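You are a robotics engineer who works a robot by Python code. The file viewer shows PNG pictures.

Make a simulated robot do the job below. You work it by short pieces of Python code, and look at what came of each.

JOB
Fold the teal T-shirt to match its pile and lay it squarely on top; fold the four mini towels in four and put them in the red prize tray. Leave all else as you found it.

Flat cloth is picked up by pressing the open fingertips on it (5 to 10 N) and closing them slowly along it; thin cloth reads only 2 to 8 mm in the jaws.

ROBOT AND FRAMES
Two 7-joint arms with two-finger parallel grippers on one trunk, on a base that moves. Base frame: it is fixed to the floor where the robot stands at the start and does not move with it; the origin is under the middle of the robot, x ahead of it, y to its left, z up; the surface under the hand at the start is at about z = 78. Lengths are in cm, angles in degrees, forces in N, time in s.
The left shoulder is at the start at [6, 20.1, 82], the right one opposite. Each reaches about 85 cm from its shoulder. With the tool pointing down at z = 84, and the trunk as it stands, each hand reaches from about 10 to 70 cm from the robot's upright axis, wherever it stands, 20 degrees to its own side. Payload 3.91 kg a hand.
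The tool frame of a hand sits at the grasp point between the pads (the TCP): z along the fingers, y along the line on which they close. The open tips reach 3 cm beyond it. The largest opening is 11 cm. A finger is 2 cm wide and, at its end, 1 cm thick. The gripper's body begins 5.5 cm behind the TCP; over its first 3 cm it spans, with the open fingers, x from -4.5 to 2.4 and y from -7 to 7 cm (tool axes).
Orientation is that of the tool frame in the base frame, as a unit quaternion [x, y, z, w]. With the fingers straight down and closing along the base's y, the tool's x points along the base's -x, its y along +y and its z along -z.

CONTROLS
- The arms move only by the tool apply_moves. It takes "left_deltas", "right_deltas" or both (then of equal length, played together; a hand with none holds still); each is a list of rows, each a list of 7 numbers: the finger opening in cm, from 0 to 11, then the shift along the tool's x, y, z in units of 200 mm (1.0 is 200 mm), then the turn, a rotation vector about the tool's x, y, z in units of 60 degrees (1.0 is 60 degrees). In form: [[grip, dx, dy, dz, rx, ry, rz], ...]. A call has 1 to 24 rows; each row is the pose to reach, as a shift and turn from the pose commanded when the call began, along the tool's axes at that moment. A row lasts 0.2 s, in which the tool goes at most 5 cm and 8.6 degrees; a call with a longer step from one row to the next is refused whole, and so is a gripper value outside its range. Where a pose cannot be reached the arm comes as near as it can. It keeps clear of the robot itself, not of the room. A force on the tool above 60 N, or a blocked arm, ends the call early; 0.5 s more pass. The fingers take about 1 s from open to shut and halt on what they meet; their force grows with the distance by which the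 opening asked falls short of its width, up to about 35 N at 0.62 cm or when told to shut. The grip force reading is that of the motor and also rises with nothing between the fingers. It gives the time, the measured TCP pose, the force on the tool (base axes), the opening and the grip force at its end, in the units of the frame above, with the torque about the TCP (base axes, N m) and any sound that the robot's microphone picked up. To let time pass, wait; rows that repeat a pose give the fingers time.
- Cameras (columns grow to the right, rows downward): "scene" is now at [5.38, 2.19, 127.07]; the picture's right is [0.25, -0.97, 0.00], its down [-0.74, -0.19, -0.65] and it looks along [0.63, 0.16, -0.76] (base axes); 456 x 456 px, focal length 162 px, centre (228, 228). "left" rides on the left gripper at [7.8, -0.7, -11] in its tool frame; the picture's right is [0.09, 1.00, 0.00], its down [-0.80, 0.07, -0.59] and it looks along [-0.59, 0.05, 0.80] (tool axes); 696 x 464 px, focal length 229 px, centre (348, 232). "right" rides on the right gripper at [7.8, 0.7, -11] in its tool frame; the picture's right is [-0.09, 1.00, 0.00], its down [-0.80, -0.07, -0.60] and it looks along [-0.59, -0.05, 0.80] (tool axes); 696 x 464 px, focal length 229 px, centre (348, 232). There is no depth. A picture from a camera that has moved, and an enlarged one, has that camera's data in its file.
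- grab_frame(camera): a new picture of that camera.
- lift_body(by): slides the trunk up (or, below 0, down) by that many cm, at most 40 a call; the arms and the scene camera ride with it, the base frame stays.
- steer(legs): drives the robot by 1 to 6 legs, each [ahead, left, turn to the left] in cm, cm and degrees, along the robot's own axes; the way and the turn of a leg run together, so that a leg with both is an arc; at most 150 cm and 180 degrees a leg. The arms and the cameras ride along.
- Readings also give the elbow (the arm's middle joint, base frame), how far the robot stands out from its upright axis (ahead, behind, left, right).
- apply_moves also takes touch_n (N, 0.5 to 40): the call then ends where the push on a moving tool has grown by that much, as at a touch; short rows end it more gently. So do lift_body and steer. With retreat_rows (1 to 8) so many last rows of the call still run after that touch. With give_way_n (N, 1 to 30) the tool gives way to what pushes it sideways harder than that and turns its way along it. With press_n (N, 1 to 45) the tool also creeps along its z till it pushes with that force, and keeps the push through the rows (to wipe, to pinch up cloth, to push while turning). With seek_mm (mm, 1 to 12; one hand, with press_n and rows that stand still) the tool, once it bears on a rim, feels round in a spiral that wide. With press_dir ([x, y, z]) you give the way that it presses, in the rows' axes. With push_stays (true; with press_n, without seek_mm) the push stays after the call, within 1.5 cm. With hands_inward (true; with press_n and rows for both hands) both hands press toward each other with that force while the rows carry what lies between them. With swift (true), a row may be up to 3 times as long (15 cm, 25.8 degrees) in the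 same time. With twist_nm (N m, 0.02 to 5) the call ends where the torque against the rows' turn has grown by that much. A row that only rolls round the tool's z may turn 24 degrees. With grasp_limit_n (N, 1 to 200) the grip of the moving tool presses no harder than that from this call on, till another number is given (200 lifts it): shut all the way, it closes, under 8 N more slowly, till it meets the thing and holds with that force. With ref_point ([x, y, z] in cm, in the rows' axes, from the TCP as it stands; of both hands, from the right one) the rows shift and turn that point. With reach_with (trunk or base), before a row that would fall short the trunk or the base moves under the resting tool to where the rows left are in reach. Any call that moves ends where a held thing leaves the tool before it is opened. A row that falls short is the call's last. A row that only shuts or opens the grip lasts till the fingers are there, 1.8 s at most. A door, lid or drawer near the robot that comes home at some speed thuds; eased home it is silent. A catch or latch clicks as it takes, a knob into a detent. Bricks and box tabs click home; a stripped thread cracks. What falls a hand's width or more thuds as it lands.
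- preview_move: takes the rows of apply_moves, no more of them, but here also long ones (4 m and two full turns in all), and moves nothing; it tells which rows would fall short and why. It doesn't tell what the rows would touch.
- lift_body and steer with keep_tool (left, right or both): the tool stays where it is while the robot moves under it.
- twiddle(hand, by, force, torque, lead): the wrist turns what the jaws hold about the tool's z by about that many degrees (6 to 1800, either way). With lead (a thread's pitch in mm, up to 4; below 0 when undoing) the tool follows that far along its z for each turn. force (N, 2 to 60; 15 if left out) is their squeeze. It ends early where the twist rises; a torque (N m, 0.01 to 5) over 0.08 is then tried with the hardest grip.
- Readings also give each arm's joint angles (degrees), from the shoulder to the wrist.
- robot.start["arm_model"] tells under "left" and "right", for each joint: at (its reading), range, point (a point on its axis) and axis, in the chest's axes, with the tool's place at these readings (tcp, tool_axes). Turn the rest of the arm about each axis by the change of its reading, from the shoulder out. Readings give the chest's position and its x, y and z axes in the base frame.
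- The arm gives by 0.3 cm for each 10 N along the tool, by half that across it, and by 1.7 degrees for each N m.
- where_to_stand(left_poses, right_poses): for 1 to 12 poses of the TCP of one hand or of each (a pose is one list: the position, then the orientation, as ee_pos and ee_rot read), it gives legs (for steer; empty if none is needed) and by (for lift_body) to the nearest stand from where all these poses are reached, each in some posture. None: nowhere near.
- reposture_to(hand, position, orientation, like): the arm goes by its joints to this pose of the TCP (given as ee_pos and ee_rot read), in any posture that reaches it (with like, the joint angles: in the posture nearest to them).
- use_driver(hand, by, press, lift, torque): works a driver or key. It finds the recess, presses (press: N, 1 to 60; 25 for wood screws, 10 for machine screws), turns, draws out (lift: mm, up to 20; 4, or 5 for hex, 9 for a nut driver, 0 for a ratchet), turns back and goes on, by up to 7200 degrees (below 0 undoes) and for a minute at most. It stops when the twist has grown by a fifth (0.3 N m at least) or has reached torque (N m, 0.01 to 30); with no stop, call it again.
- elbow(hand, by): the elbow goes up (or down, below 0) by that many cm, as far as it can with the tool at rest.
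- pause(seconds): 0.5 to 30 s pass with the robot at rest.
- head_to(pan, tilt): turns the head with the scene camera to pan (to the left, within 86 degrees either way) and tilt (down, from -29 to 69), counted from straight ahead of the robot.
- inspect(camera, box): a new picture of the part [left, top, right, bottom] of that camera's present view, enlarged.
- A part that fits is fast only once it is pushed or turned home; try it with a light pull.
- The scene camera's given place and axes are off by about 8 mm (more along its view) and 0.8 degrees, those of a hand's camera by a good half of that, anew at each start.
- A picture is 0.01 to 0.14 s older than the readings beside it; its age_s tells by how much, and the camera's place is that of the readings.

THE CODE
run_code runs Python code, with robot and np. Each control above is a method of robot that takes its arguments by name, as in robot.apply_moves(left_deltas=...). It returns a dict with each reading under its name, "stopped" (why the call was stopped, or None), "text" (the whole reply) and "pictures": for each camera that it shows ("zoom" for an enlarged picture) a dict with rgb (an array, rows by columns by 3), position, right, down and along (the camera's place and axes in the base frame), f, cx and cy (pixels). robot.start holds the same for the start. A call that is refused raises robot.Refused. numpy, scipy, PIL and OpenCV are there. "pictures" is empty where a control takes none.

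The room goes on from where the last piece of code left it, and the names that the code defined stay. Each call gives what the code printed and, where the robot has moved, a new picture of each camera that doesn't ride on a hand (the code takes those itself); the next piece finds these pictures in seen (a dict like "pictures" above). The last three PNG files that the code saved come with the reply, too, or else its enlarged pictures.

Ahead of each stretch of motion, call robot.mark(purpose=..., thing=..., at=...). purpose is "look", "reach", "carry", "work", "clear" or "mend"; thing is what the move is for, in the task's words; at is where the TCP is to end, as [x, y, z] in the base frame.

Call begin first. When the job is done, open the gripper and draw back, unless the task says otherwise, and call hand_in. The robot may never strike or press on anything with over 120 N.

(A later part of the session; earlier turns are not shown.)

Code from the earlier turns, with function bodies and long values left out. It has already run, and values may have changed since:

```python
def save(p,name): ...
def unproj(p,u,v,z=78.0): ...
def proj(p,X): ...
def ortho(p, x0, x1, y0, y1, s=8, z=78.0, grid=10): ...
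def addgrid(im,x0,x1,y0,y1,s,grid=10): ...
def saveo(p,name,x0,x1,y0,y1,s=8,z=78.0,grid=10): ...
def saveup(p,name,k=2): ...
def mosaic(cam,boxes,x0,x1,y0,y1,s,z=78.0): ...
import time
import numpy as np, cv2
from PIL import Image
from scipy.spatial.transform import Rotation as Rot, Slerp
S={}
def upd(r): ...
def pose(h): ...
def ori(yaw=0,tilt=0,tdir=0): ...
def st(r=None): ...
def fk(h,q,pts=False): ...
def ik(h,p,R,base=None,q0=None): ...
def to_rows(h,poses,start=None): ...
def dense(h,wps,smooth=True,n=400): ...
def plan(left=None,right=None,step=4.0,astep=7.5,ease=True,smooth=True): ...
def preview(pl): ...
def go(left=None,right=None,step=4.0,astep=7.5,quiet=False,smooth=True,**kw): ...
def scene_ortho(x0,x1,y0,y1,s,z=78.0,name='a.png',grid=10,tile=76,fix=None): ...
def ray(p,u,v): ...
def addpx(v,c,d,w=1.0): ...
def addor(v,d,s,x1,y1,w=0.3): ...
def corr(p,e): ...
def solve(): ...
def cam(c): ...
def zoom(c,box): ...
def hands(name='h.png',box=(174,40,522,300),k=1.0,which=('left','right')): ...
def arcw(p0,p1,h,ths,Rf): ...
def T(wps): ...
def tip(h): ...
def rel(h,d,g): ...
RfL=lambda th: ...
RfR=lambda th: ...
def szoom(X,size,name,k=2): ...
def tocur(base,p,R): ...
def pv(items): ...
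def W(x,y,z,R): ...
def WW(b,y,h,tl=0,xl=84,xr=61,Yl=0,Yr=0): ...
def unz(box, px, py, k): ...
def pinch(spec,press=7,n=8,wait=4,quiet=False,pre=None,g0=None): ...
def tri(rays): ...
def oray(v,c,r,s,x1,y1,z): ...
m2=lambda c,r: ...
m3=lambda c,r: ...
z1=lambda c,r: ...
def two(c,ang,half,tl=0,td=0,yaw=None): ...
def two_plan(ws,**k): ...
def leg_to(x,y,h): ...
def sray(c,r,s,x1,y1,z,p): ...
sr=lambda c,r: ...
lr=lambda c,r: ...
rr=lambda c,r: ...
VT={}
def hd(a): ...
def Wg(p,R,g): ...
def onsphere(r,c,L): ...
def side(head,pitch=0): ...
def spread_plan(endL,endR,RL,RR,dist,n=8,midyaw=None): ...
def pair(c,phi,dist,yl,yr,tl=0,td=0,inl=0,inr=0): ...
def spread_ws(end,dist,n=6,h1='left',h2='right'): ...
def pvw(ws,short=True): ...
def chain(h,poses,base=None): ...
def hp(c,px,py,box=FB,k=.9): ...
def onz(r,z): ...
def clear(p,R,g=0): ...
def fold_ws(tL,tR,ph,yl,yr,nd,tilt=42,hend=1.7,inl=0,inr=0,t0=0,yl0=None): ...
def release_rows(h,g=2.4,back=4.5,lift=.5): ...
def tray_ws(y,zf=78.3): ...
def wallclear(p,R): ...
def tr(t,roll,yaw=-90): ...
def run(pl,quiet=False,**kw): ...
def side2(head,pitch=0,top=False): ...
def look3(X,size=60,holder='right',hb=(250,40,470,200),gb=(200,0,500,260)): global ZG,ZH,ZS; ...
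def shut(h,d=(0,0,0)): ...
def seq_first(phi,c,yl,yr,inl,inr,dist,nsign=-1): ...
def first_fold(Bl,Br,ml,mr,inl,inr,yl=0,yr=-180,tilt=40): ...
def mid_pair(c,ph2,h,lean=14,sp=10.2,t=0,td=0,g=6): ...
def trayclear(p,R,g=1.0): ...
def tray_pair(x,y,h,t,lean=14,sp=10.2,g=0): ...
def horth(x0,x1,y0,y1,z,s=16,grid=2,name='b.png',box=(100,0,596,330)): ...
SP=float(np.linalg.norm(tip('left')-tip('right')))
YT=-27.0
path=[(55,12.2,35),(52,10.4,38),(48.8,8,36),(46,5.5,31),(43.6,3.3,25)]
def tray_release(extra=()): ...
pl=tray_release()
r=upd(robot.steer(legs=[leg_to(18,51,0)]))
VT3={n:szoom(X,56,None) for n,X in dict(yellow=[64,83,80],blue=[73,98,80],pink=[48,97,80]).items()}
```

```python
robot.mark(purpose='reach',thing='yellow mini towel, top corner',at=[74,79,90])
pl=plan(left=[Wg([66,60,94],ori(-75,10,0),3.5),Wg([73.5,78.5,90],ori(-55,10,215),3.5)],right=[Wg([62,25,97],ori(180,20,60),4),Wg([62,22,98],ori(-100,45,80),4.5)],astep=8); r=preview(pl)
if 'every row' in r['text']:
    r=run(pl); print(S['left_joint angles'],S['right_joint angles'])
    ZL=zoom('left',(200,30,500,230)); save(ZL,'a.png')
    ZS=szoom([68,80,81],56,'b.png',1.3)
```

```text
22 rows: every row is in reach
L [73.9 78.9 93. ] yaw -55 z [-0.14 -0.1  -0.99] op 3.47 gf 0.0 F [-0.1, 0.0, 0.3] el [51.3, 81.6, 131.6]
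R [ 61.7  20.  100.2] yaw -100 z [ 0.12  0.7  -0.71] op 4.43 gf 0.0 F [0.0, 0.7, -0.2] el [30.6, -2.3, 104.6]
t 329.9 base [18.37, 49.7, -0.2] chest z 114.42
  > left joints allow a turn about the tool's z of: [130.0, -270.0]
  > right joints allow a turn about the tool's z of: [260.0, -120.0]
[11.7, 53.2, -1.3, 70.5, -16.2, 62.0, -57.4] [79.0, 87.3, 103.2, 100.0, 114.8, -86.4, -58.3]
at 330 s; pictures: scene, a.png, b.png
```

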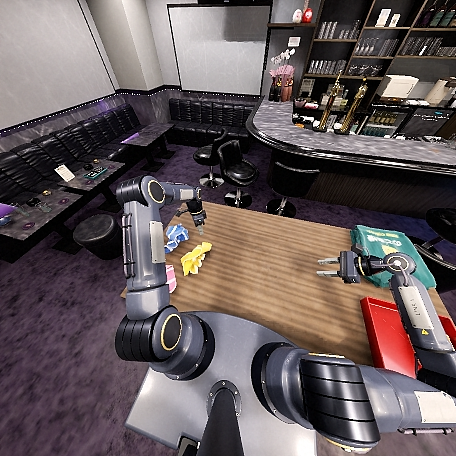

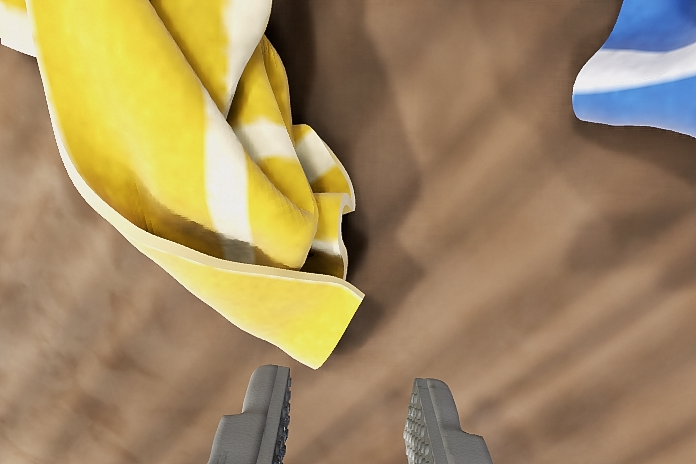

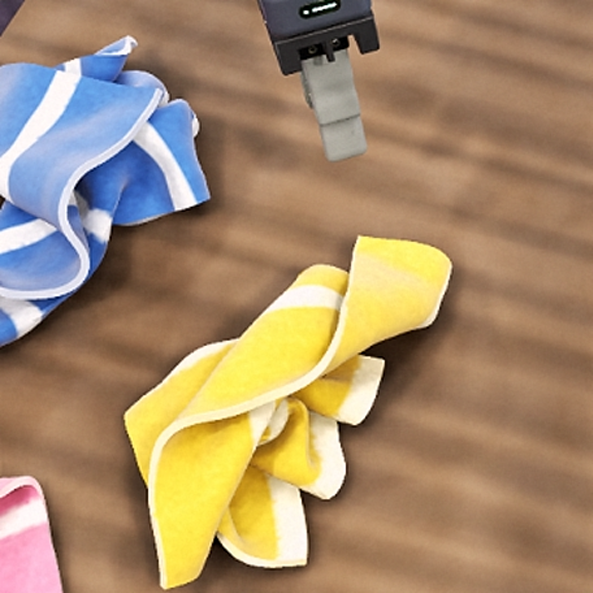

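```python
for n,a,b,c in[('corner',(357,236),(364,293),(361,146)),('edge2',(440,250),(316,369),(440,150)),('stripe',(343,300),(240,268),None),('near corner',(163,588),None,(88,455))]:
    rs=[ray(ZS,a[0]/1.3,a[1]/1.3)]+([ray(ZL,*b)] if b else [])+([ray(VT['yellow'],*c)] if c else [])
    X,e=tri(rs); print(n,np.round(X,2),round(e,2))
```

```text
corner [72.79 78.22 81.06] 0.23
edge2 [73.64 73.55 80.14] 0.35
stripe [67.81 76.65 83.45] 0.4
near corner [51.98 80.82 80.01] 0.17
at 330 s; pictures: none, as the robot has not moved
```

```python
robot.mark(purpose='reach',thing='yellow mini towel, top corner',at=[72.7,78.1,83])
Rg=ori(-29,38,241); zt=Rg.as_matrix()[:,2]; c=np.array([71.85,76.5,80.55])
pl=plan(left=[Wg(c-zt*5,Rg,3.8),Wg(c,Rg,3.8)],step=2,astep=6); r=preview(pl); print(clear(*pl['left'][-1]))
if 'every row' in r['text']:
    r=run(pl,quiet=True); hands('a.png',box=(230,70,470,230),k=.8,which=('left',))
    r=shut('left'); hands('b.png',box=(230,70,470,230),k=.8,which=('left',))
```

```text
10 rows: every row is in reach
(np.float64(4.8), np.float64(0.9))
L [72.7 78.1 82.9] yaw -29 z [-0.3  -0.54 -0.79] op 0.3 gf 13.0 F [-0.8, -0.1, 0.5] el [54.2, 85.7, 118.2]
R [ 61.7  20.  100.2] yaw -100 z [ 0.12  0.7  -0.71] op 4.43 gf 0.1 F [-0.2, 0.2, -0.1] el [30.6, -2.3, 104.6]
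t 338.8 base [18.37, 49.7, -0.2] chest z 114.42
  > left joints allow a turn about the tool's z of: [140.0, -240.0]
at 339 s; pictures: scene, a.png, b.png
```

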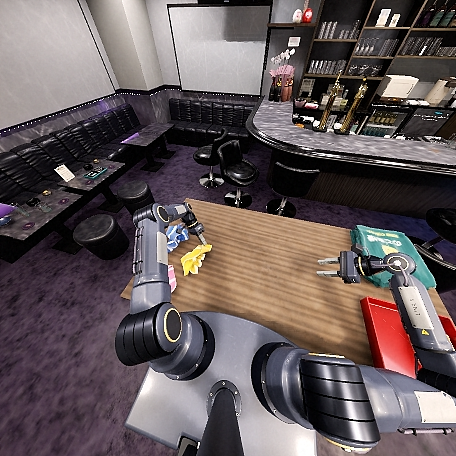

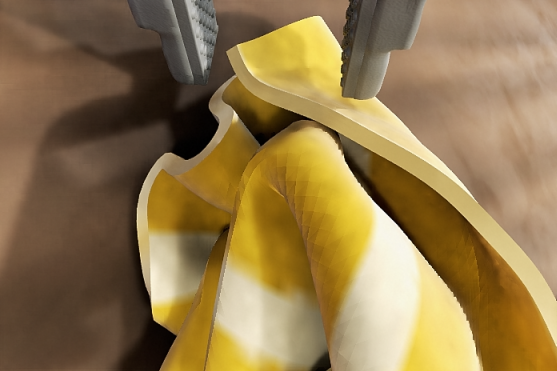

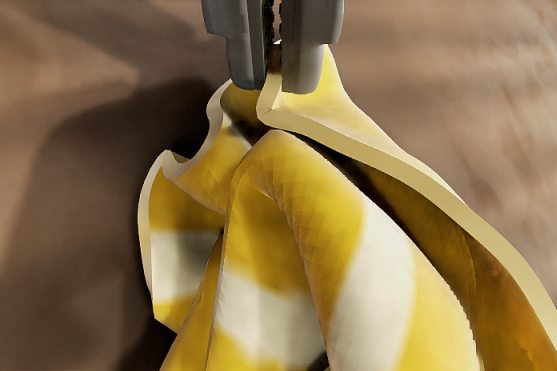

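```python
robot.mark(purpose='carry',thing='yellow mini towel',at=[64,56,124])
pl=plan(left=[W(70,77,90,ori(-25,25,241)),W(67,73,110,ori(-12,8,241)),W(64,62,120,ori(-3)),W(64,56,121,ori(0))],step=3.2); r=preview(pl)
if 'every row' in r['text']:
    r=run(pl)
def look2(X,size=80,holder='left',hb=(250,40,470,200)):
    global ZS,ZH
    ZS=szoom(X,size,'a.png',1); ZH=zoom(holder,hb); save(ZH,'b.png')
time.sleep(1)
look2([64,56,102])
```

```text
18 rows: every row is in reach
L [ 64.  56. 124.] yaw 0 z [ 0.  0. -1.] op 0.29 gf 12.0 F [-0.1, -0.1, -0.2] el [37.4, 72.9, 145.6]
R [ 61.7  20.  100.2] yaw -100 z [ 0.12  0.7  -0.71] op 4.43 gf 0.0 F [-0.2, 0.4, -0.1] el [30.6, -2.3, 104.6]
t 343.6 base [18.37, 49.7, -0.2] chest z 114.42
  > left joints allow a turn about the tool's z of: [220.0, -150.0]
at 345 s; pictures: scene, a.png, b.png
```

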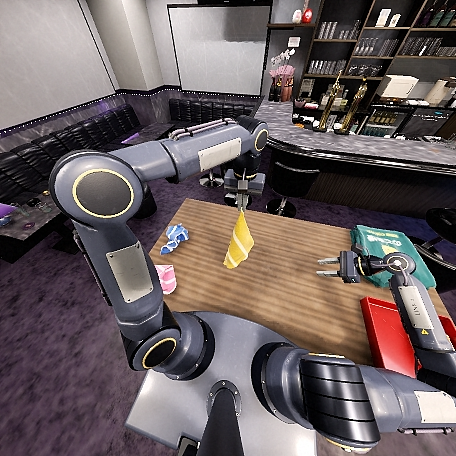

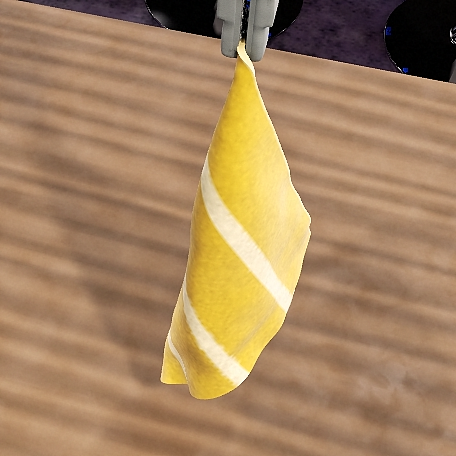

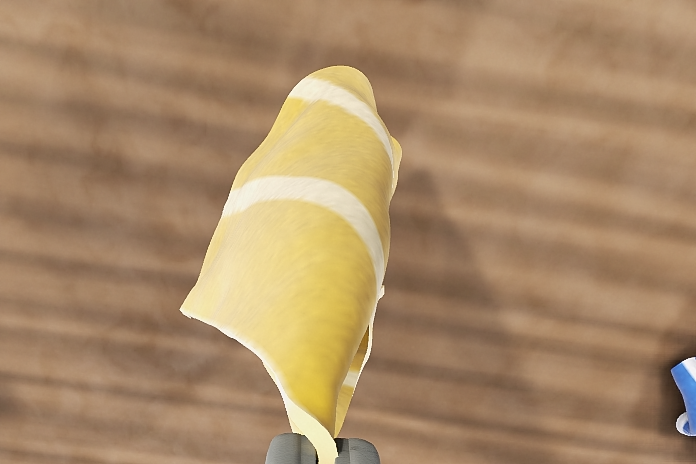

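```python
Dp,e=tri([ray(ZS,310,220),ray(ZH,182,311)]); print(Dp,e,np.linalg.norm(Dp-tip('left')))
Q,e=tri([ray(ZS,287,305),ray(ZH,226,207)]); print(Q,e,np.degrees(np.arctan2(*(Dp-Q)[1::-1])))
A=tip('left'); dpsi=-72; A2=np.array([64,56,121.])
D2=A2+Rot.from_euler('z',dpsi,degrees=True).apply(Dp-A); print(D2)
H=82
pl=plan(right=[Wg(D2-8*hd(H)+[0,0,1.0],side2(H,0,True),4.2)],left=[W(*A2,ori(dpsi))],astep=6); r=preview(pl)
robot.mark(purpose='reach',thing='yellow mini towel, second corner',at=[float(a) for a in D2])
if 'every row' in r['text']:
    r=run(pl); print(S['right_joint angles']); time.sleep(1)
    look3(D2+[0,4,3],70,holder='left')
```

```text
[ 65.90035886  50.0360626  103.33964316] 0.2703800317662001 18.712902992756344
[62.75511424 50.81155804 95.69464916] 0.13492798731580763 -13.850657759536844
[ 58.89000019  52.36253411 103.36964316]
14 rows: every row is in reach
L [ 64.   56.  124.1] yaw -72 z [-0. -0. -1.] op 0.29 gf 12.5 F [-0.2, 0.2, -0.1] el [38.6, 74.7, 144.9]
R [ 57.2  41.5 104.3] yaw -98 z [ 0.13  0.99 -0.  ] op 4.13 gf 0.1 F [-0.2, 0.0, -0.2] el [31.1, 2.5, 95.3]
t 352.1 base [18.37, 49.7, -0.2] chest z 114.44
  > left joints allow a turn about the tool's z of: [150.0, -270.0]
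  > right joints allow a turn about the tool's z of: [260.0, -110.0]
[77.7, 105.1, 85.7, 120.0, 131.8, -45.7, -65.9]
at 353 s; pictures: scene, a.png, b.png, c.png
```

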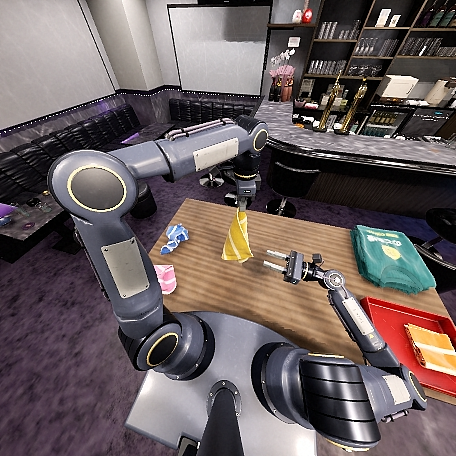

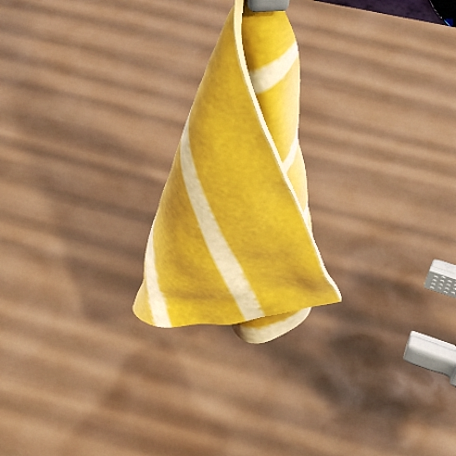

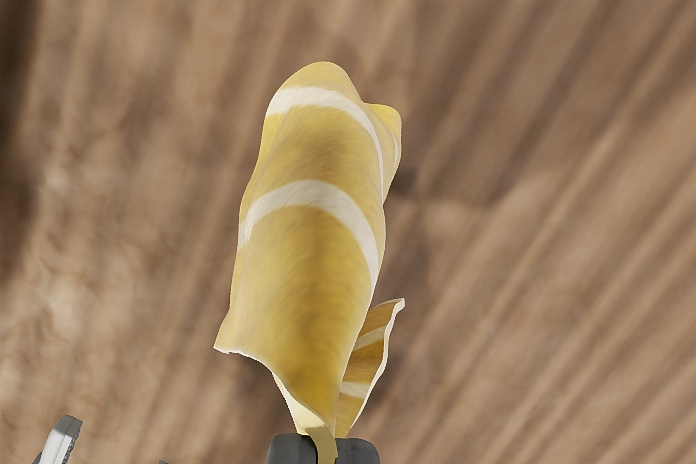

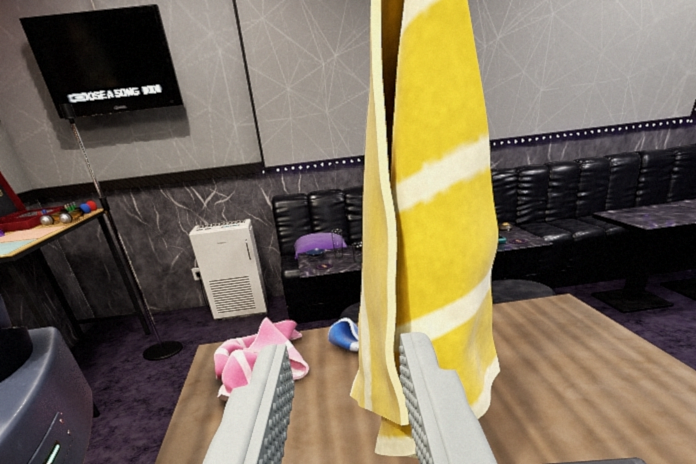

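```python
Dp,e=tri([ray(ZS,341,300),ray(ZH,214,348),ray(ZG,404,423)]); print(Dp,e,np.linalg.norm(Dp-tip('left')))
Q,e=tri([ray(ZS,252,318),ray(ZH,240,235),ray(ZG,366,407)]); print(Q,e,np.degrees(np.arctan2(*(Q-Dp)[1::-1])))
print(tip('right'))
```

```text
[60.99896024 48.83595521 97.64396129] 0.4377477331138937 24.682156523035378
[59.92225416 54.49364798 94.95536055] 0.06730855719702976 100.7750168025978
[ 57.64506578  44.46387341 104.34      ]
at 353 s; pictures: none, as the robot has not moved
```

```python
Rg=side2(90,0,True); w=W(60.9,43.5,98.4,Rg)
q,e,P=ik('right',w[0],w[1],q0=np.array([24,64,25,110,82,49,8.])); print(q.round(),e,P[3])
try:
    r=upd(robot.reposture_to(hand='right',position=[float(a) for a in w[0]],orientation=[float(a) for a in w[1].as_quat()],like=[float(a) for a in q])); st(r); print(S['right_joint angles'])
    look3(Dp+[0,2,3],60,holder='left')
except robot.Refused as ex: print(ex)
```

```text
[ 30.  59.  11. 102.  56.  71.  22.] 0.0005441680953575452 [ 49.65949497   9.82810189 125.67484152]
L [ 64.   56.1 124.1] yaw -72 z [-0. -0. -1.] op 0.29 gf 12.5 F [-0.1, 0.0, -0.2] el [38.5, 74.6, 144.9]
R [60.9 40.6 98.3] yaw -90 z [-0.  1.  0.] op 4.13 gf 0.1 F [-0.2, 0.3, -0.7] el [49.5, 9.7, 125.6]
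t 356.8 base [18.37, 49.7, -0.2] chest z 114.4
[29.9, 59.5, 11.5, 102.2, 56.0, 70.7, 22.7]
at 357 s; pictures: scene, a.png, b.png, c.png
```

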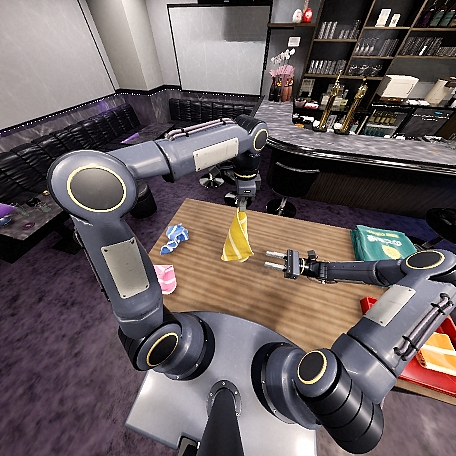

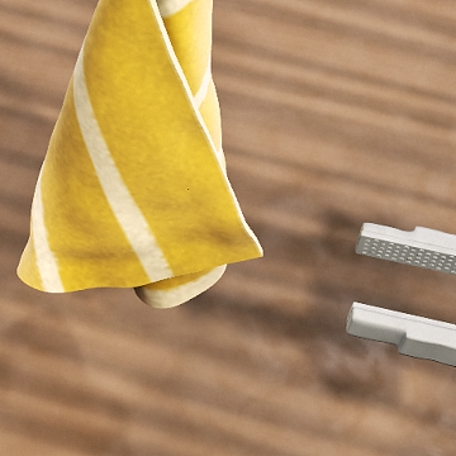

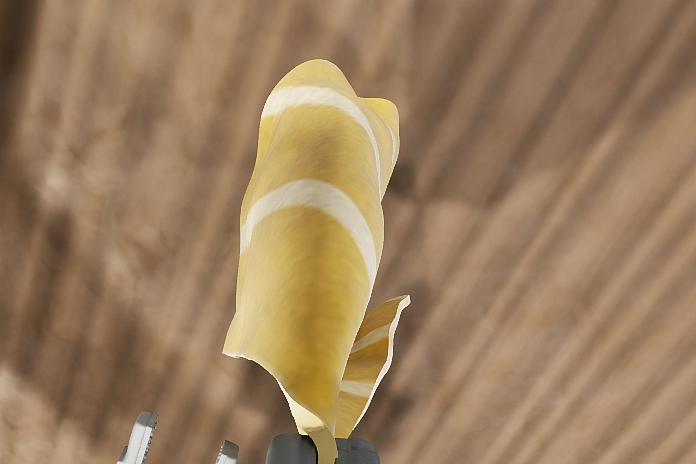

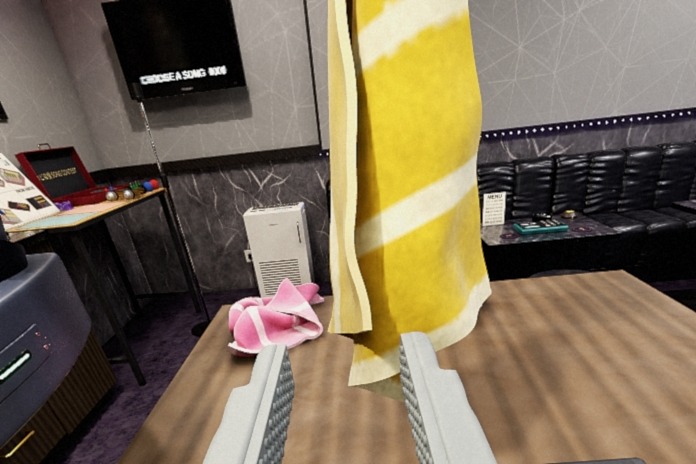

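```python
Dp,e=tri([ray(ZS,262,255),ray(ZH,223,353),ray(ZG,367,330)]); print(Dp,e)
Rg=side2(96,0,True)
tgt=Dp+2.4*hd(102)+[0,0,.7]
pl=plan(right=[Wg(tgt-3.5*hd(96),Rg,3.6),Wg(tgt,Rg,3.4)],step=1.8); r=preview(pl)
if 'every row' in r['text']:
    r=run(pl,quiet=True); ZG=zoom('right',(250,100,450,260)); save(ZG,'a.png'); ZS=szoom(Dp,40,'b.png',1)
```

```text
[61.60693926 48.79446283 97.33399955] 0.4922054609000261
6 rows: every row is in reach
at 360 s; pictures: scene, a.png, b.png
```

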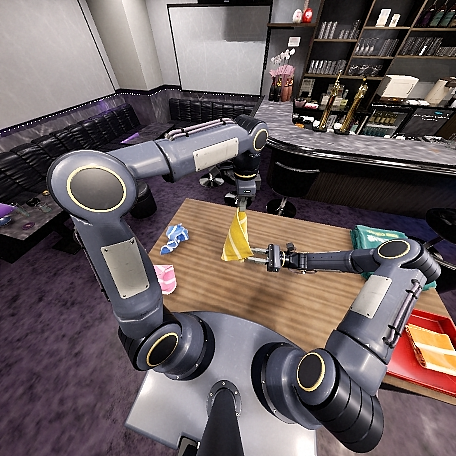

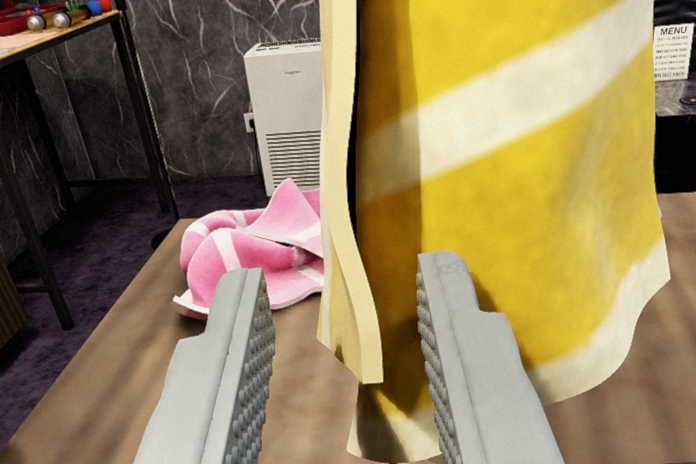

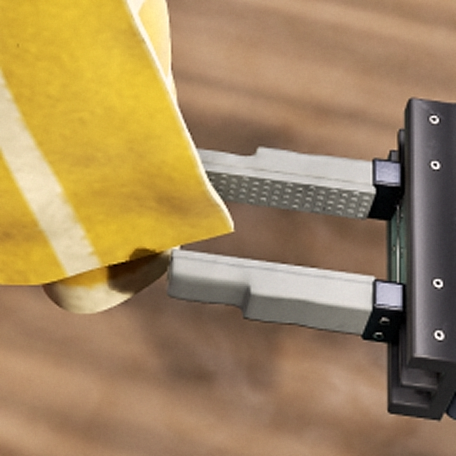

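```python
robot.mark(purpose='work',thing='yellow mini towel: spread it',at=[55,37,110])
r=shut('right',[.1,.2,0]); d0=np.linalg.norm(tip('left')-tip('right')); print(d0)
PHI,C3,YL,YR,INL,INR,DIST=60,np.array([67,45,0.]),0,-180,24,18,24.3; N=PHI-90
ws=seq_first(PHI,C3[:2],YL,YR,INL,INR,DIST)
ok=pvw(spread_ws(ws[0],DIST,6)+ws[1:])
ws=spread_ws(pair(C3+hd(N)*-6+[0,0,107],PHI,DIST,YL,YR,-5,N,INL,INR),DIST,8)
pl=two_plan(ws,step=2.5,astep=7.5); r=preview(pl)
if 'every row' in r['text'] and S['right_opening']>.12:
    r=run(pl)
    z=szoom([62,48,95],110,'a.png',1.3)
```

```text
L [ 64.   56.1 124.1] yaw -72 z [-0. -0. -1.] op 0.29 gf 12.4 F [0.2, 0.0, -0.2] el [38.5, 74.6, 144.9]
R [61.5 48.2 98.1] yaw -84 z [-0.1  1.   0. ] op 0.29 gf 34.8 F [-0.3, 0.1, 0.1] el [52.8, 13.8, 123.9]
t 361.1 base [18.37, 49.7, -0.2] chest z 114.4
  > right joints allow a turn about the tool's z of: [150.0, -270.0]
23.63323569020425
every row is in reach
19 rows: every row is in reach
L [ 68.7  59.4 109.8] yaw 60 z [-0.27 -0.31 -0.91] op 0.29 gf 11.9 F [-0.1, 0.0, 0.4] el [45.8, 71.9, 140.7]
R [ 55.6  36.6 109.9] yaw -120 z [ 0.08  0.31 -0.95] op 0.29 gf 35.2 F [-0.1, 0.1, -0.3] el [29.6, 20.2, 146.5]
t 366.1 base [18.37, 49.7, -0.2] chest z 114.4
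  > left joints allow a turn about the tool's z of: [280.0, -130.0]
  > right joints allow a turn about the tool's z of: [40.0, -310.0]
at 366 s; pictures: scene, a.png
```

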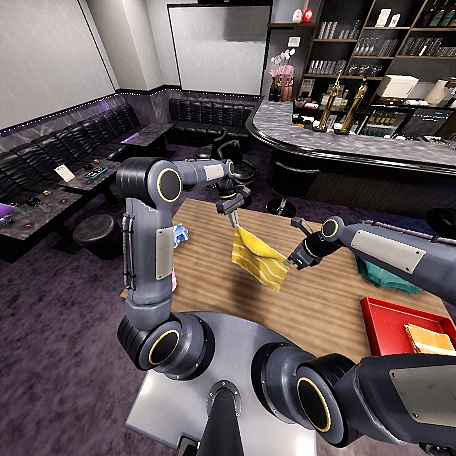

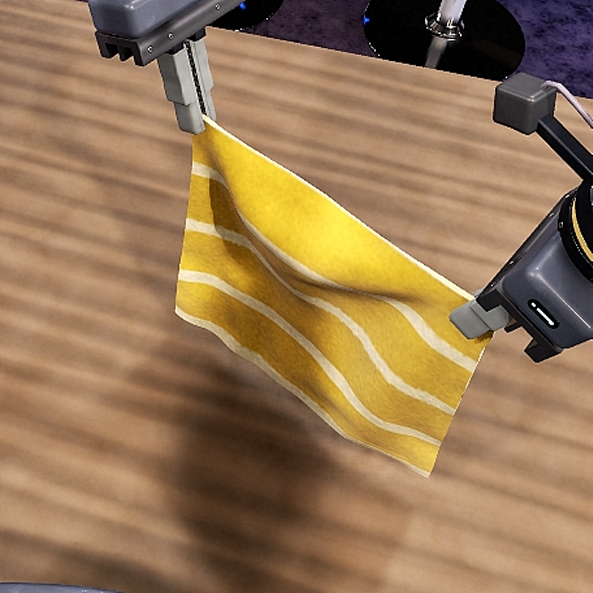

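```python
robot.mark(purpose='work',thing='yellow mini towel: lay its lower half down',at=[72,27,95])
def lay_half():
    ws=[pair(C3+hd(N)*s+[0,0,78+h],PHI,DIST,YL,YR,t,N,INL,INR) for s,h,t in[(-3.5,25.5,-6),(2.5,23,-6),(8.5,19.3,-2),(13.5,14.5,4)]]
    pl=two_plan(ws,step=2.2,astep=6); r=preview(pl)
    if 'every row' in r['text']:
        r=run(pl); time.sleep(.5)
        return scene_ortho(50,95,20,65,14,z=78.35,grid=5)
M=lay_half()
```

```text
13 rows: every row is in reach
L [85.4 49.9 95.2] yaw 60 z [-0.15 -0.39 -0.91] op 0.29 gf 12.4 F [-0.2, 0.3, -0.1] el [57.8, 64.3, 118.4]
R [72.  27.1 95.2] yaw -120 z [ 0.21  0.24 -0.95] op 0.29 gf 34.8 F [-0.3, 0.2, -0.1] el [46.8, 21.0, 138.3]
t 369.6 base [18.37, 49.7, -0.2] chest z 114.4
  > left joints allow a turn about the tool's z of: [240.0, -100.0]
  > right joints allow a turn about the tool's z of: [110.0, -330.0]
at 370 s; pictures: scene, a.png
```

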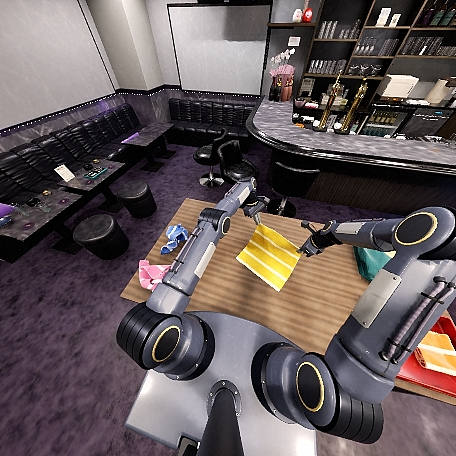

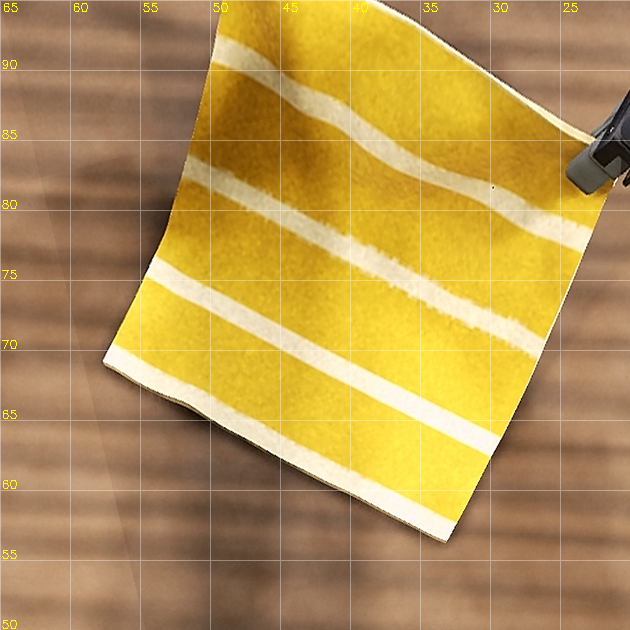

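```python
pl=first_fold((69.1,57.7),(56.4,33.1),(1.7,1.7),(1.65,1.9),20,16); r=preview(pl)
robot.mark(purpose='work',thing='yellow mini towel: first fold',at=[float(a) for a in pl['right'][-1][0]])
if 'every row' in r['text']:
    r=run(pl); print(S['left_joint angles'],S['right_joint angles'])
    M=scene_ortho(50,90,20,63,14,z=78.8,grid=5)
    hands(box=(150,0,550,266),k=.8)
```

```text
L 27.7 dist 24.3 62.69449532031886
[(np.float64(1.9), np.float64(1.0)), (np.float64(2.4), np.float64(1.0))]
14 rows: every row is in reach
L [68.5 57.3 81.9] yaw 63 z [ 0.38 -0.58 -0.72] op 0.29 gf 12.4 F [0.0, 0.0, 0.4] el [51.7, 89.6, 118.6]
R [56.8 33.9 82. ] yaw -117 z [ 0.67 -0.03 -0.74] op 0.29 gf 34.8 F [-0.1, 0.3, -0.2] el [55.9, 34.7, 125.5]
t 373.2 base [18.37, 49.7, -0.2] chest z 114.41
  > left joints allow a turn about the tool's z of: [340.0, -250.0]
  > right joints allow a turn about the tool's z of: [160.0, -150.0]
[33.0, 71.3, 28.8, 104.2, 8.1, -7.0, 17.3] [-15.8, 75.4, -15.2, 133.6, 14.3, -67.5, 109.6]
at 373 s; pictures: scene, a.png, h.png
```

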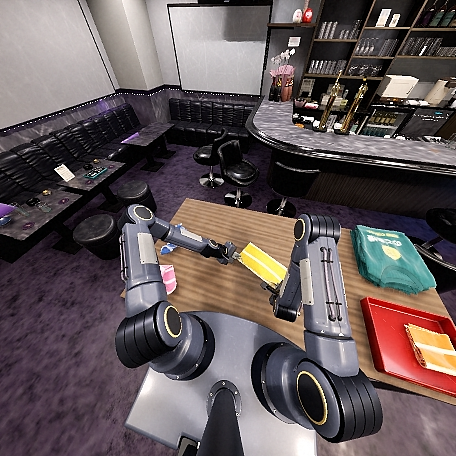

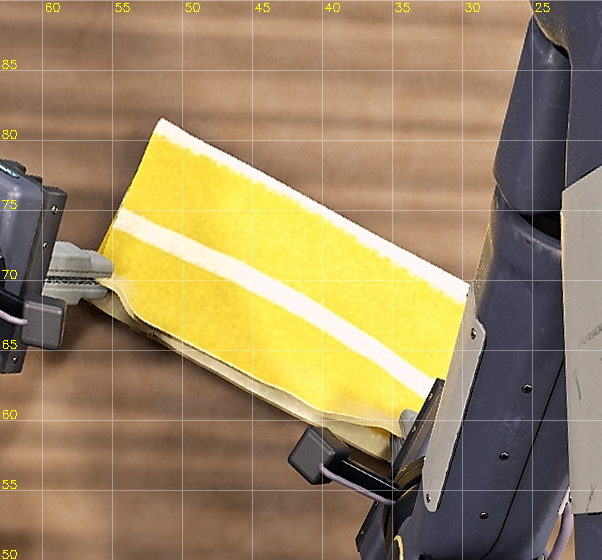

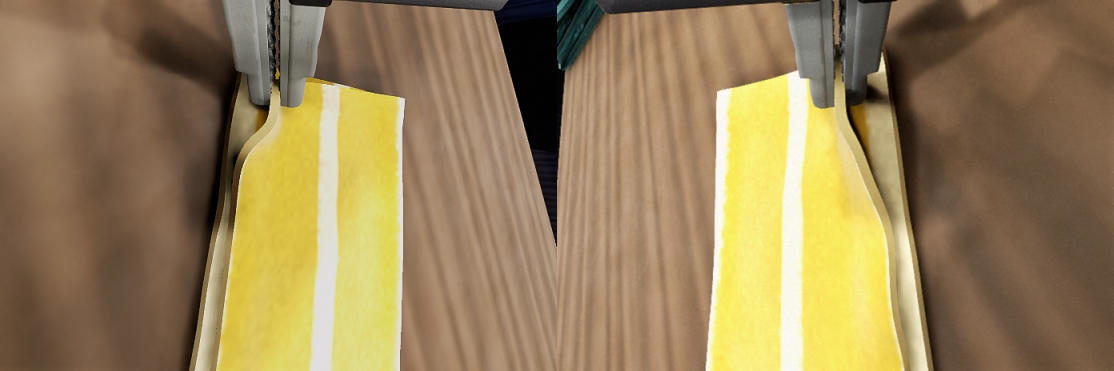

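```python
def release_fold(ph,pull=(0,0),CMx=None,right_via=+1):
    n=hd(ph-90); up=np.array([0,0,1.]); out={}
    for h,pu in zip(('left','right'),pull):
        p,R=pose(h); p=p-n*pu
        out[h]=[(p,R,0),(p+up*.3,R,1.4),(p+up*.6,R,2.2),(p+up*.6-n*.3,R,2.2),(p+up*.8-n*.9,R,2.2),(p+up*1.6-n*1.3,R,2.2),(p+up*3-n*1.3,R,2.2)]
    return out
PHF=62.7
robot.mark(purpose='clear',thing='yellow mini towel',at=[55,34.8,85])
pl=release_fold(PHF,(.5,.8)); r=preview(pl)
if 'every row' in r['text']: r=run(pl,quiet=True)
CM=np.array([68.7,42.3]); PH2=PHF+90
a,b=mid_pair(CM,PH2,5,14)
for nm,wr in(('cw',[Wg([61,32,89],ori(-140,22,0),4),Wg([67,31,90],ori(-175,10,110),5),b]),('ccw',[Wg([62,29,90],ori(-70,15,0),4),Wg([70,28,90],ori(50,8,110),5),b])):
    pl=plan(left=[Wg([67,57,88],ori(45,25,-40),3),Wg([64,55,88],ori(5,16,-30),5),a],right=wr,astep=8); print(nm,end=' '); r=preview(pl)
    if 'every row' in r['text']: break
M=scene_ortho(50,90,20,63,14,z=78.8,grid=5)
```

```text
7 rows: every row is in reach
cw 16 rows: right hand would fall short: row 15, 16 (row 15: joint 7 at its end (1 is at the shoulder); short by 0.5 cm and 1.0 degrees; another posture of the arm reaches the last pose; with reach_with the robot looks for a place from which the rows are in reach)
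ccw 35 rows: every row is in reach
at 376 s; pictures: scene, a.png
```

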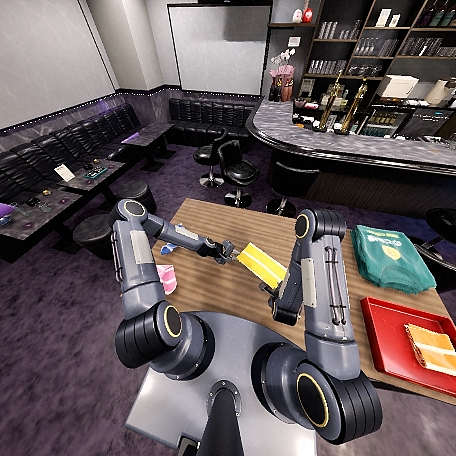

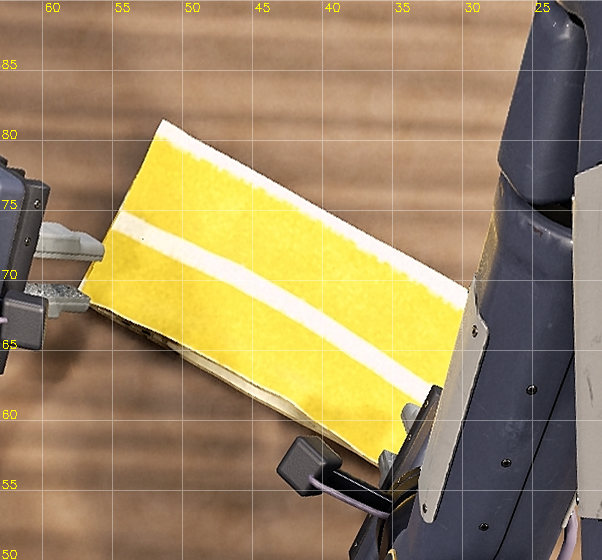

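```python
robot.mark(purpose='reach',thing='yellow mini towel, middle of the strip',at=[74,39.6,84])
r=run(pl); print(S['left_joint angles'],S['right_joint angles'])
horth(52,86,23,61,78.8)
```

```text
L [63.5 44.9 86. ] yaw -27 z [ 0.21 -0.11 -0.97] op 6.08 gf 0.1 F [0.1, 0.1, 0.3] el [47.1, 53.8, 134.1]
R [73.8 39.6 85.9] yaw 153 z [-0.22  0.11 -0.97] op 5.98 gf 0.0 F [-0.4, 0.0, 0.0] el [56.3, 19.4, 119.3]
t 384.7 base [18.37, 49.7, -0.2] chest z 114.46
  > left joints allow a turn about the tool's z of: [240.0, -220.0]
  > right joints allow a turn about the tool's z of: [330.0, -60.0]
[-43.7, 67.3, -20.4, 100.0, 1.7, 11.7, 5.0] [13.3, 76.5, 37.3, 64.9, -53.1, 70.7, -118.2]
at 385 s; pictures: scene, b.png
```

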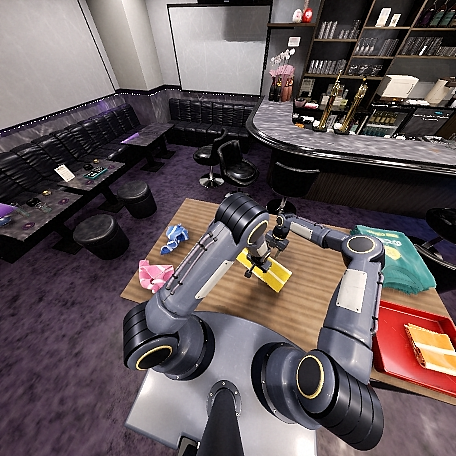

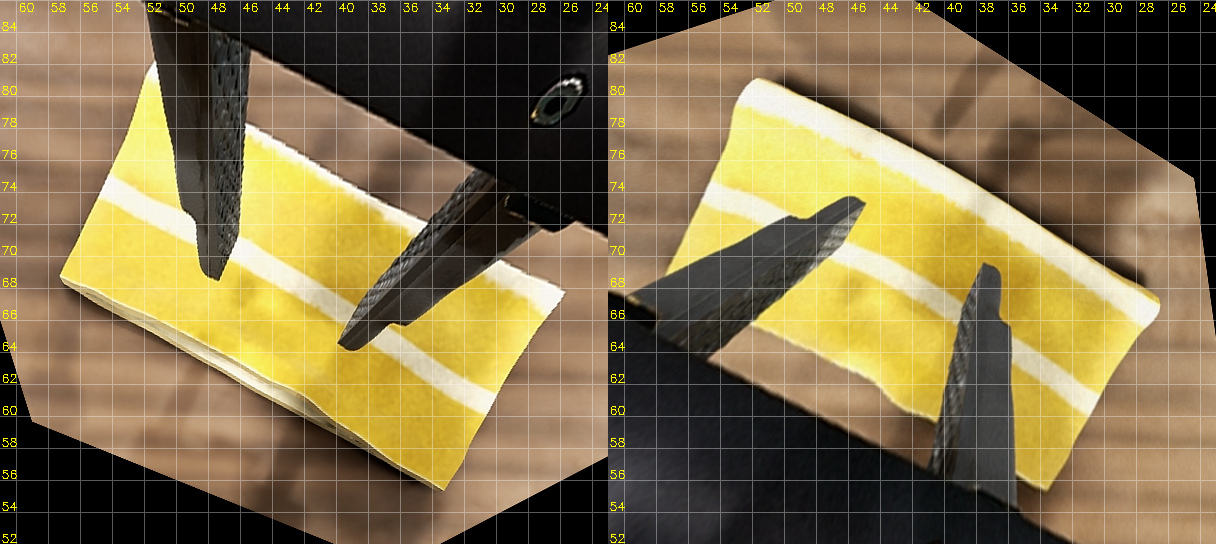

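```python
def mid_pinch(CM,PH2,thing):
    global SP
    a,b=mid_pair(CM,PH2,1.8,14,sp=10.4)
    r=go(left=[a],right=[b],step=2,quiet=True)
    robot.mark(purpose='work',thing=thing+': second fold',at=[float(b[0][0]),float(b[0][1]),97])
    r=pinch({'left':[0,0,0],'right':[0,0,0]},press=8,wait=6,n=9)
    SP=float(np.linalg.norm(tip('left')-tip('right'))); print(SP)
    pl=two_plan([mid_pair(CM,PH2,h,14,SP,g=0) for h in(6,)],step=1.6)
    if r['stopped']: pl={h:[pose(h)+(0,)]*3+v for h,v in pl.items()}
    r=run(pl)
    hands('b.png',box=(150,0,550,266),k=.8)
CM=np.array([68.3,42.1]); PH2=151.3
mid_pinch(CM,PH2,'yellow mini towel')
```

```text
L [63.5 44.7 81.7] yaw -29 z [ 0.22 -0.12 -0.97] op 0.86 gf 33.0 F [-0.3, 0.2, 7.3] el [49.0, 52.8, 130.7]
R [73.3 39.4 81.6] yaw 151 z [-0.21  0.12 -0.97] op 0.86 gf 22.4 F [0.4, 0.8, 8.7] el [56.6, 19.6, 117.0]
t 390.2 base [18.37, 49.7, -0.2] chest z 114.46
  > left joints allow a turn about the tool's z of: [240.0, -230.0]
  > right joints allow a turn about the tool's z of: [330.0, -60.0]
9.692633361620965
L [63.4 44.9 86.6] yaw -28 z [ 0.21 -0.12 -0.97] op 0.85 gf 31.8 F [0.4, -0.1, 0.0] el [47.0, 54.4, 134.7]
R [73.2 39.4 86.6] yaw 151 z [-0.21  0.11 -0.97] op 0.85 gf 20.9 F [-0.6, 0.3, -0.4] el [56.0, 19.0, 120.5]
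t 391.7 base [18.37, 49.7, -0.2] chest z 114.46
  > left joints allow a turn about the tool's z of: [230.0, -220.0]
  > right joints allow a turn about the tool's z of: [330.0, -60.0]
at 392 s; pictures: scene, b.png
```

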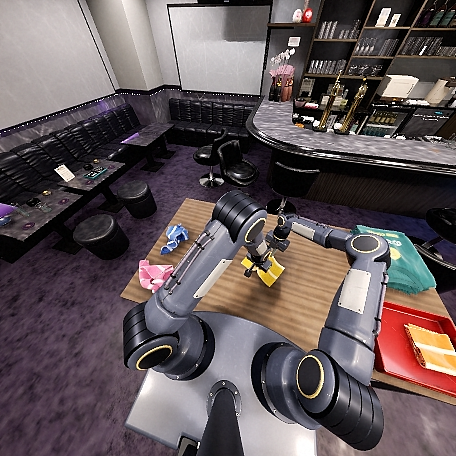

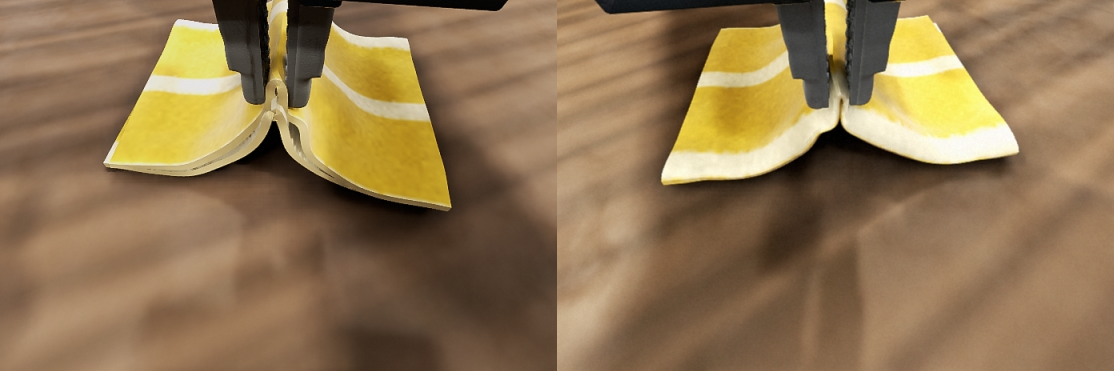

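```python
def carry_to_tray(CM,PH2,YT,thing,h_extra=0,base=None):
    robot.mark(purpose='carry',thing=thing+', into the red prize tray',at=[42.5,YT-5.5,84+h_extra])
    BT=base or [3,YT+9,0]; c=S['robot x, y, heading']
    rel_=Rot.from_euler('z',c[2],degrees=True).apply([57.3-BT[0],YT-BT[1],0])[:2]+c[:2]
    pl=two_plan([mid_pair(CM,PH2,13,14,SP,g=0),mid_pair((CM+rel_)/2,(PH2+90)/2,18.5,14,SP,6,0,g=0),mid_pair(rel_,90+c[2],19.5+h_extra,14,SP,18,0,g=0)],step=2.5,astep=6); r=preview(pl)
    if 'every row' not in r['text']: return False
    r=run(pl,quiet=True)
    r=upd(robot.steer(legs=[leg_to(*BT)])); st(r); print(tip('left'),tip('right'))
    return True
YT=-12.3
if carry_to_tray(CM,PH2,YT,'yellow mini towel'):
    pl=two_plan([tray_pair(57.6,YT,14,30,sp=SP)],step=1.8,astep=4); r=preview(pl)
    if 'every row' in r['text']: r=run(pl)
    hands('b.png',box=(200,40,500,240),k=.8)
```

```text
15 rows: every row is in reach
L [ 56.4  -7.2 100.2] yaw -90 z [ 0.3  -0.24 -0.92] op 0.7 gf 26.9 F [0.1, 0.1, 0.2] el [31.9, 13.5, 139.3]
R [ 56.3 -18.3 100.2] yaw 90 z [ 0.3   0.24 -0.92] op 0.83 gf 20.9 F [-0.2, 0.1, -0.2] el [29.5, -39.4, 136.4]
t 398.9 base [3.05, -3.68, -0.3] chest z 114.36
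[57.23811854 -7.89199414 97.4169205 ] [ 57.20559527 -17.59833994  97.47864752]
5 rows: every row is in reach
L [56.2 -6.7 94.5] yaw -90 z [ 0.48 -0.24 -0.84] op 0.7 gf 27.2 F [0.1, 0.2, 0.0] el [30.9, 5.9, 138.1]
R [ 56.1 -17.8  94.5] yaw 90 z [ 0.48  0.25 -0.84] op 0.82 gf 20.1 F [-0.2, 0.1, -0.3] el [31.7, -27.4, 139.2]
t 400.5 base [3.05, -3.68, -0.3] chest z 114.36
  > left joints allow a turn about the tool's z of: [200.0, -360.0]
  > right joints allow a turn about the tool's z of: [360.0, -170.0]
at 401 s; pictures: scene, b.png
```

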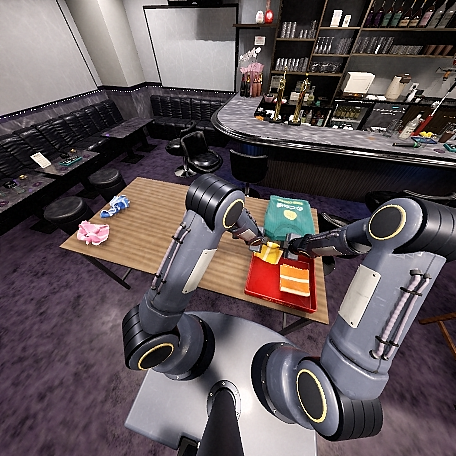

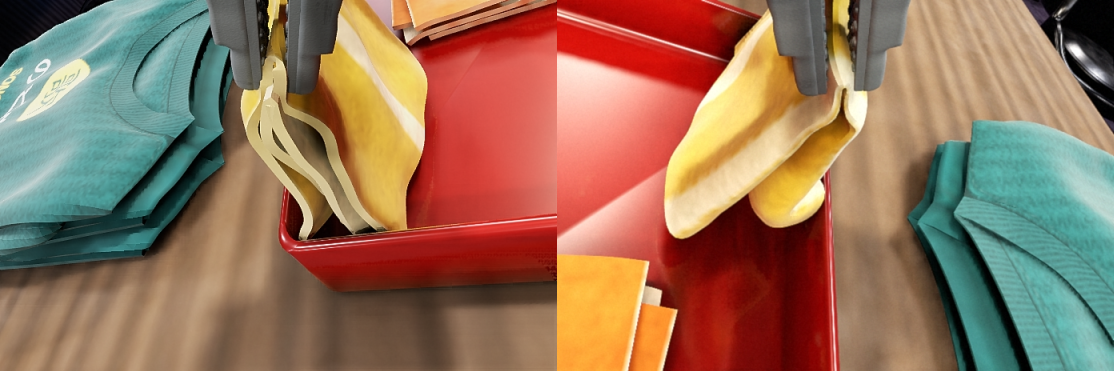

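```python
def lay_in_tray(YT,dh=0,xe=43.6):
    path=[(55,12.2,35),(52,10.4,38),(48.8,8,36),(46,5.5,31),(xe,3.3,25)]
    print([[trayclear(*w[:2]) for w in tray_pair(x,YT,h+dh,t,sp=SP)] for x,h,t in path])
    pl=two_plan([tray_pair(x,YT,h+dh,t,sp=SP) for x,h,t in path],step=1.5,astep=4); r=preview(pl)
    if 'every row' in r['text']:
        r=run(pl)
        hands('b.png',box=(180,50,530,283),k=.9)
        return szoom([50,YT,80],60,'c.png',1.2)
z=lay_in_tray(-12.6)
```

```text
[[9.1, 99], [6.7, 13.3], [4.7, 7.1], [3.1, 3.1], [2.6, 2.6]]
13 rows: every row is in reach
L [42.4 -7.  83.9] yaw -90 z [ 0.41 -0.25 -0.88] op 0.69 gf 26.1 F [0.4, 0.2, 0.5] el [28.5, -4.6, 132.6]
R [ 42.5 -18.1  83.9] yaw 90 z [ 0.42  0.24 -0.88] op 0.82 gf 19.8 F [-0.1, 0.1, -0.3] el [36.3, -14.5, 131.9]
t 404.1 base [3.05, -3.68, -0.3] chest z 114.34
  > left joints allow a turn about the tool's z of: [20.0, -360.0]
  > right joints allow a turn about the tool's z of: [360.0, 0.0]
at 404 s; pictures: scene, b.png, c.png
```

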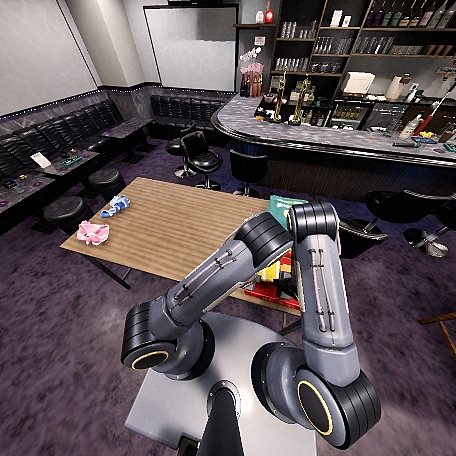

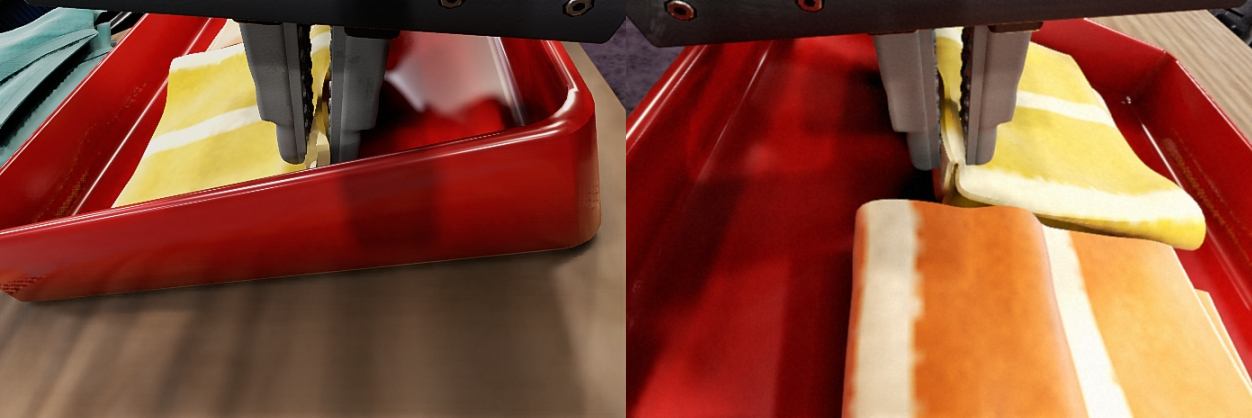

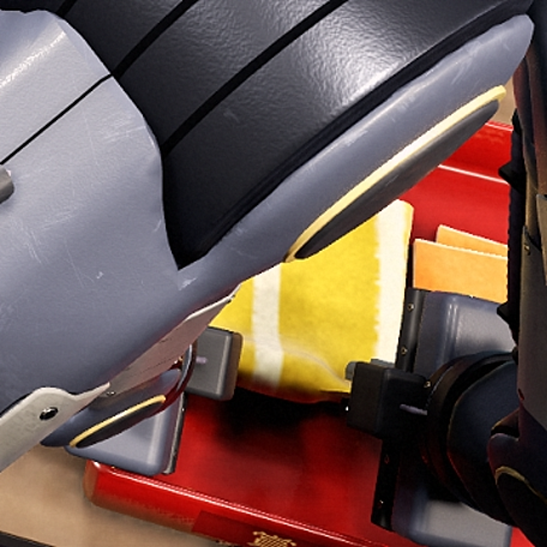

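```python
zz=zoom('right',(190,110,370,230)); im=np.asarray(zz['rgb']).astype(float)[::-1,::-1]; Image.fromarray((255*(im/255)**.7).astype(np.uint8)).save('a.png')
```

```text
at 404 s; pictures: a.png
```

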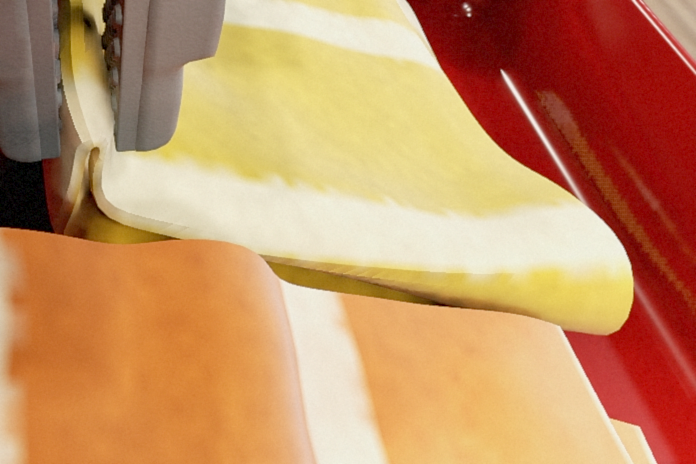

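```python
robot.mark(purpose='clear',thing='yellow mini towel',at=[42.5,-18,96])
pl=tray_release(); r=preview(pl)
if 'every row' in r['text']:
    r=run(pl)
    hands('b.png',box=(200,40,500,240),k=.9)
    M=scene_ortho(34,66,-38,-1,18,z=80,grid=2)
```

```text
[1.8, 1.8]
10 rows: every row is in reach
L [42.4 -7.1 96. ] yaw -90 z [ 0.41 -0.24 -0.88] op 2.59 gf 0.1 F [0.3, 0.2, 0.2] el [22.6, 3.5, 142.6]
R [ 42.5 -18.2  96. ] yaw 90 z [ 0.41  0.24 -0.88] op 2.61 gf 0.0 F [-0.1, -0.2, -0.1] el [25.2, -23.2, 144.0]
t 406.5 base [3.05, -3.68, -0.3] chest z 114.32
  > left joints allow a turn about the tool's z of: [210.0, -320.0]
  > right joints allow a turn about the tool's z of: [360.0, -110.0]
at 406 s; pictures: scene, b.png, a.png
```

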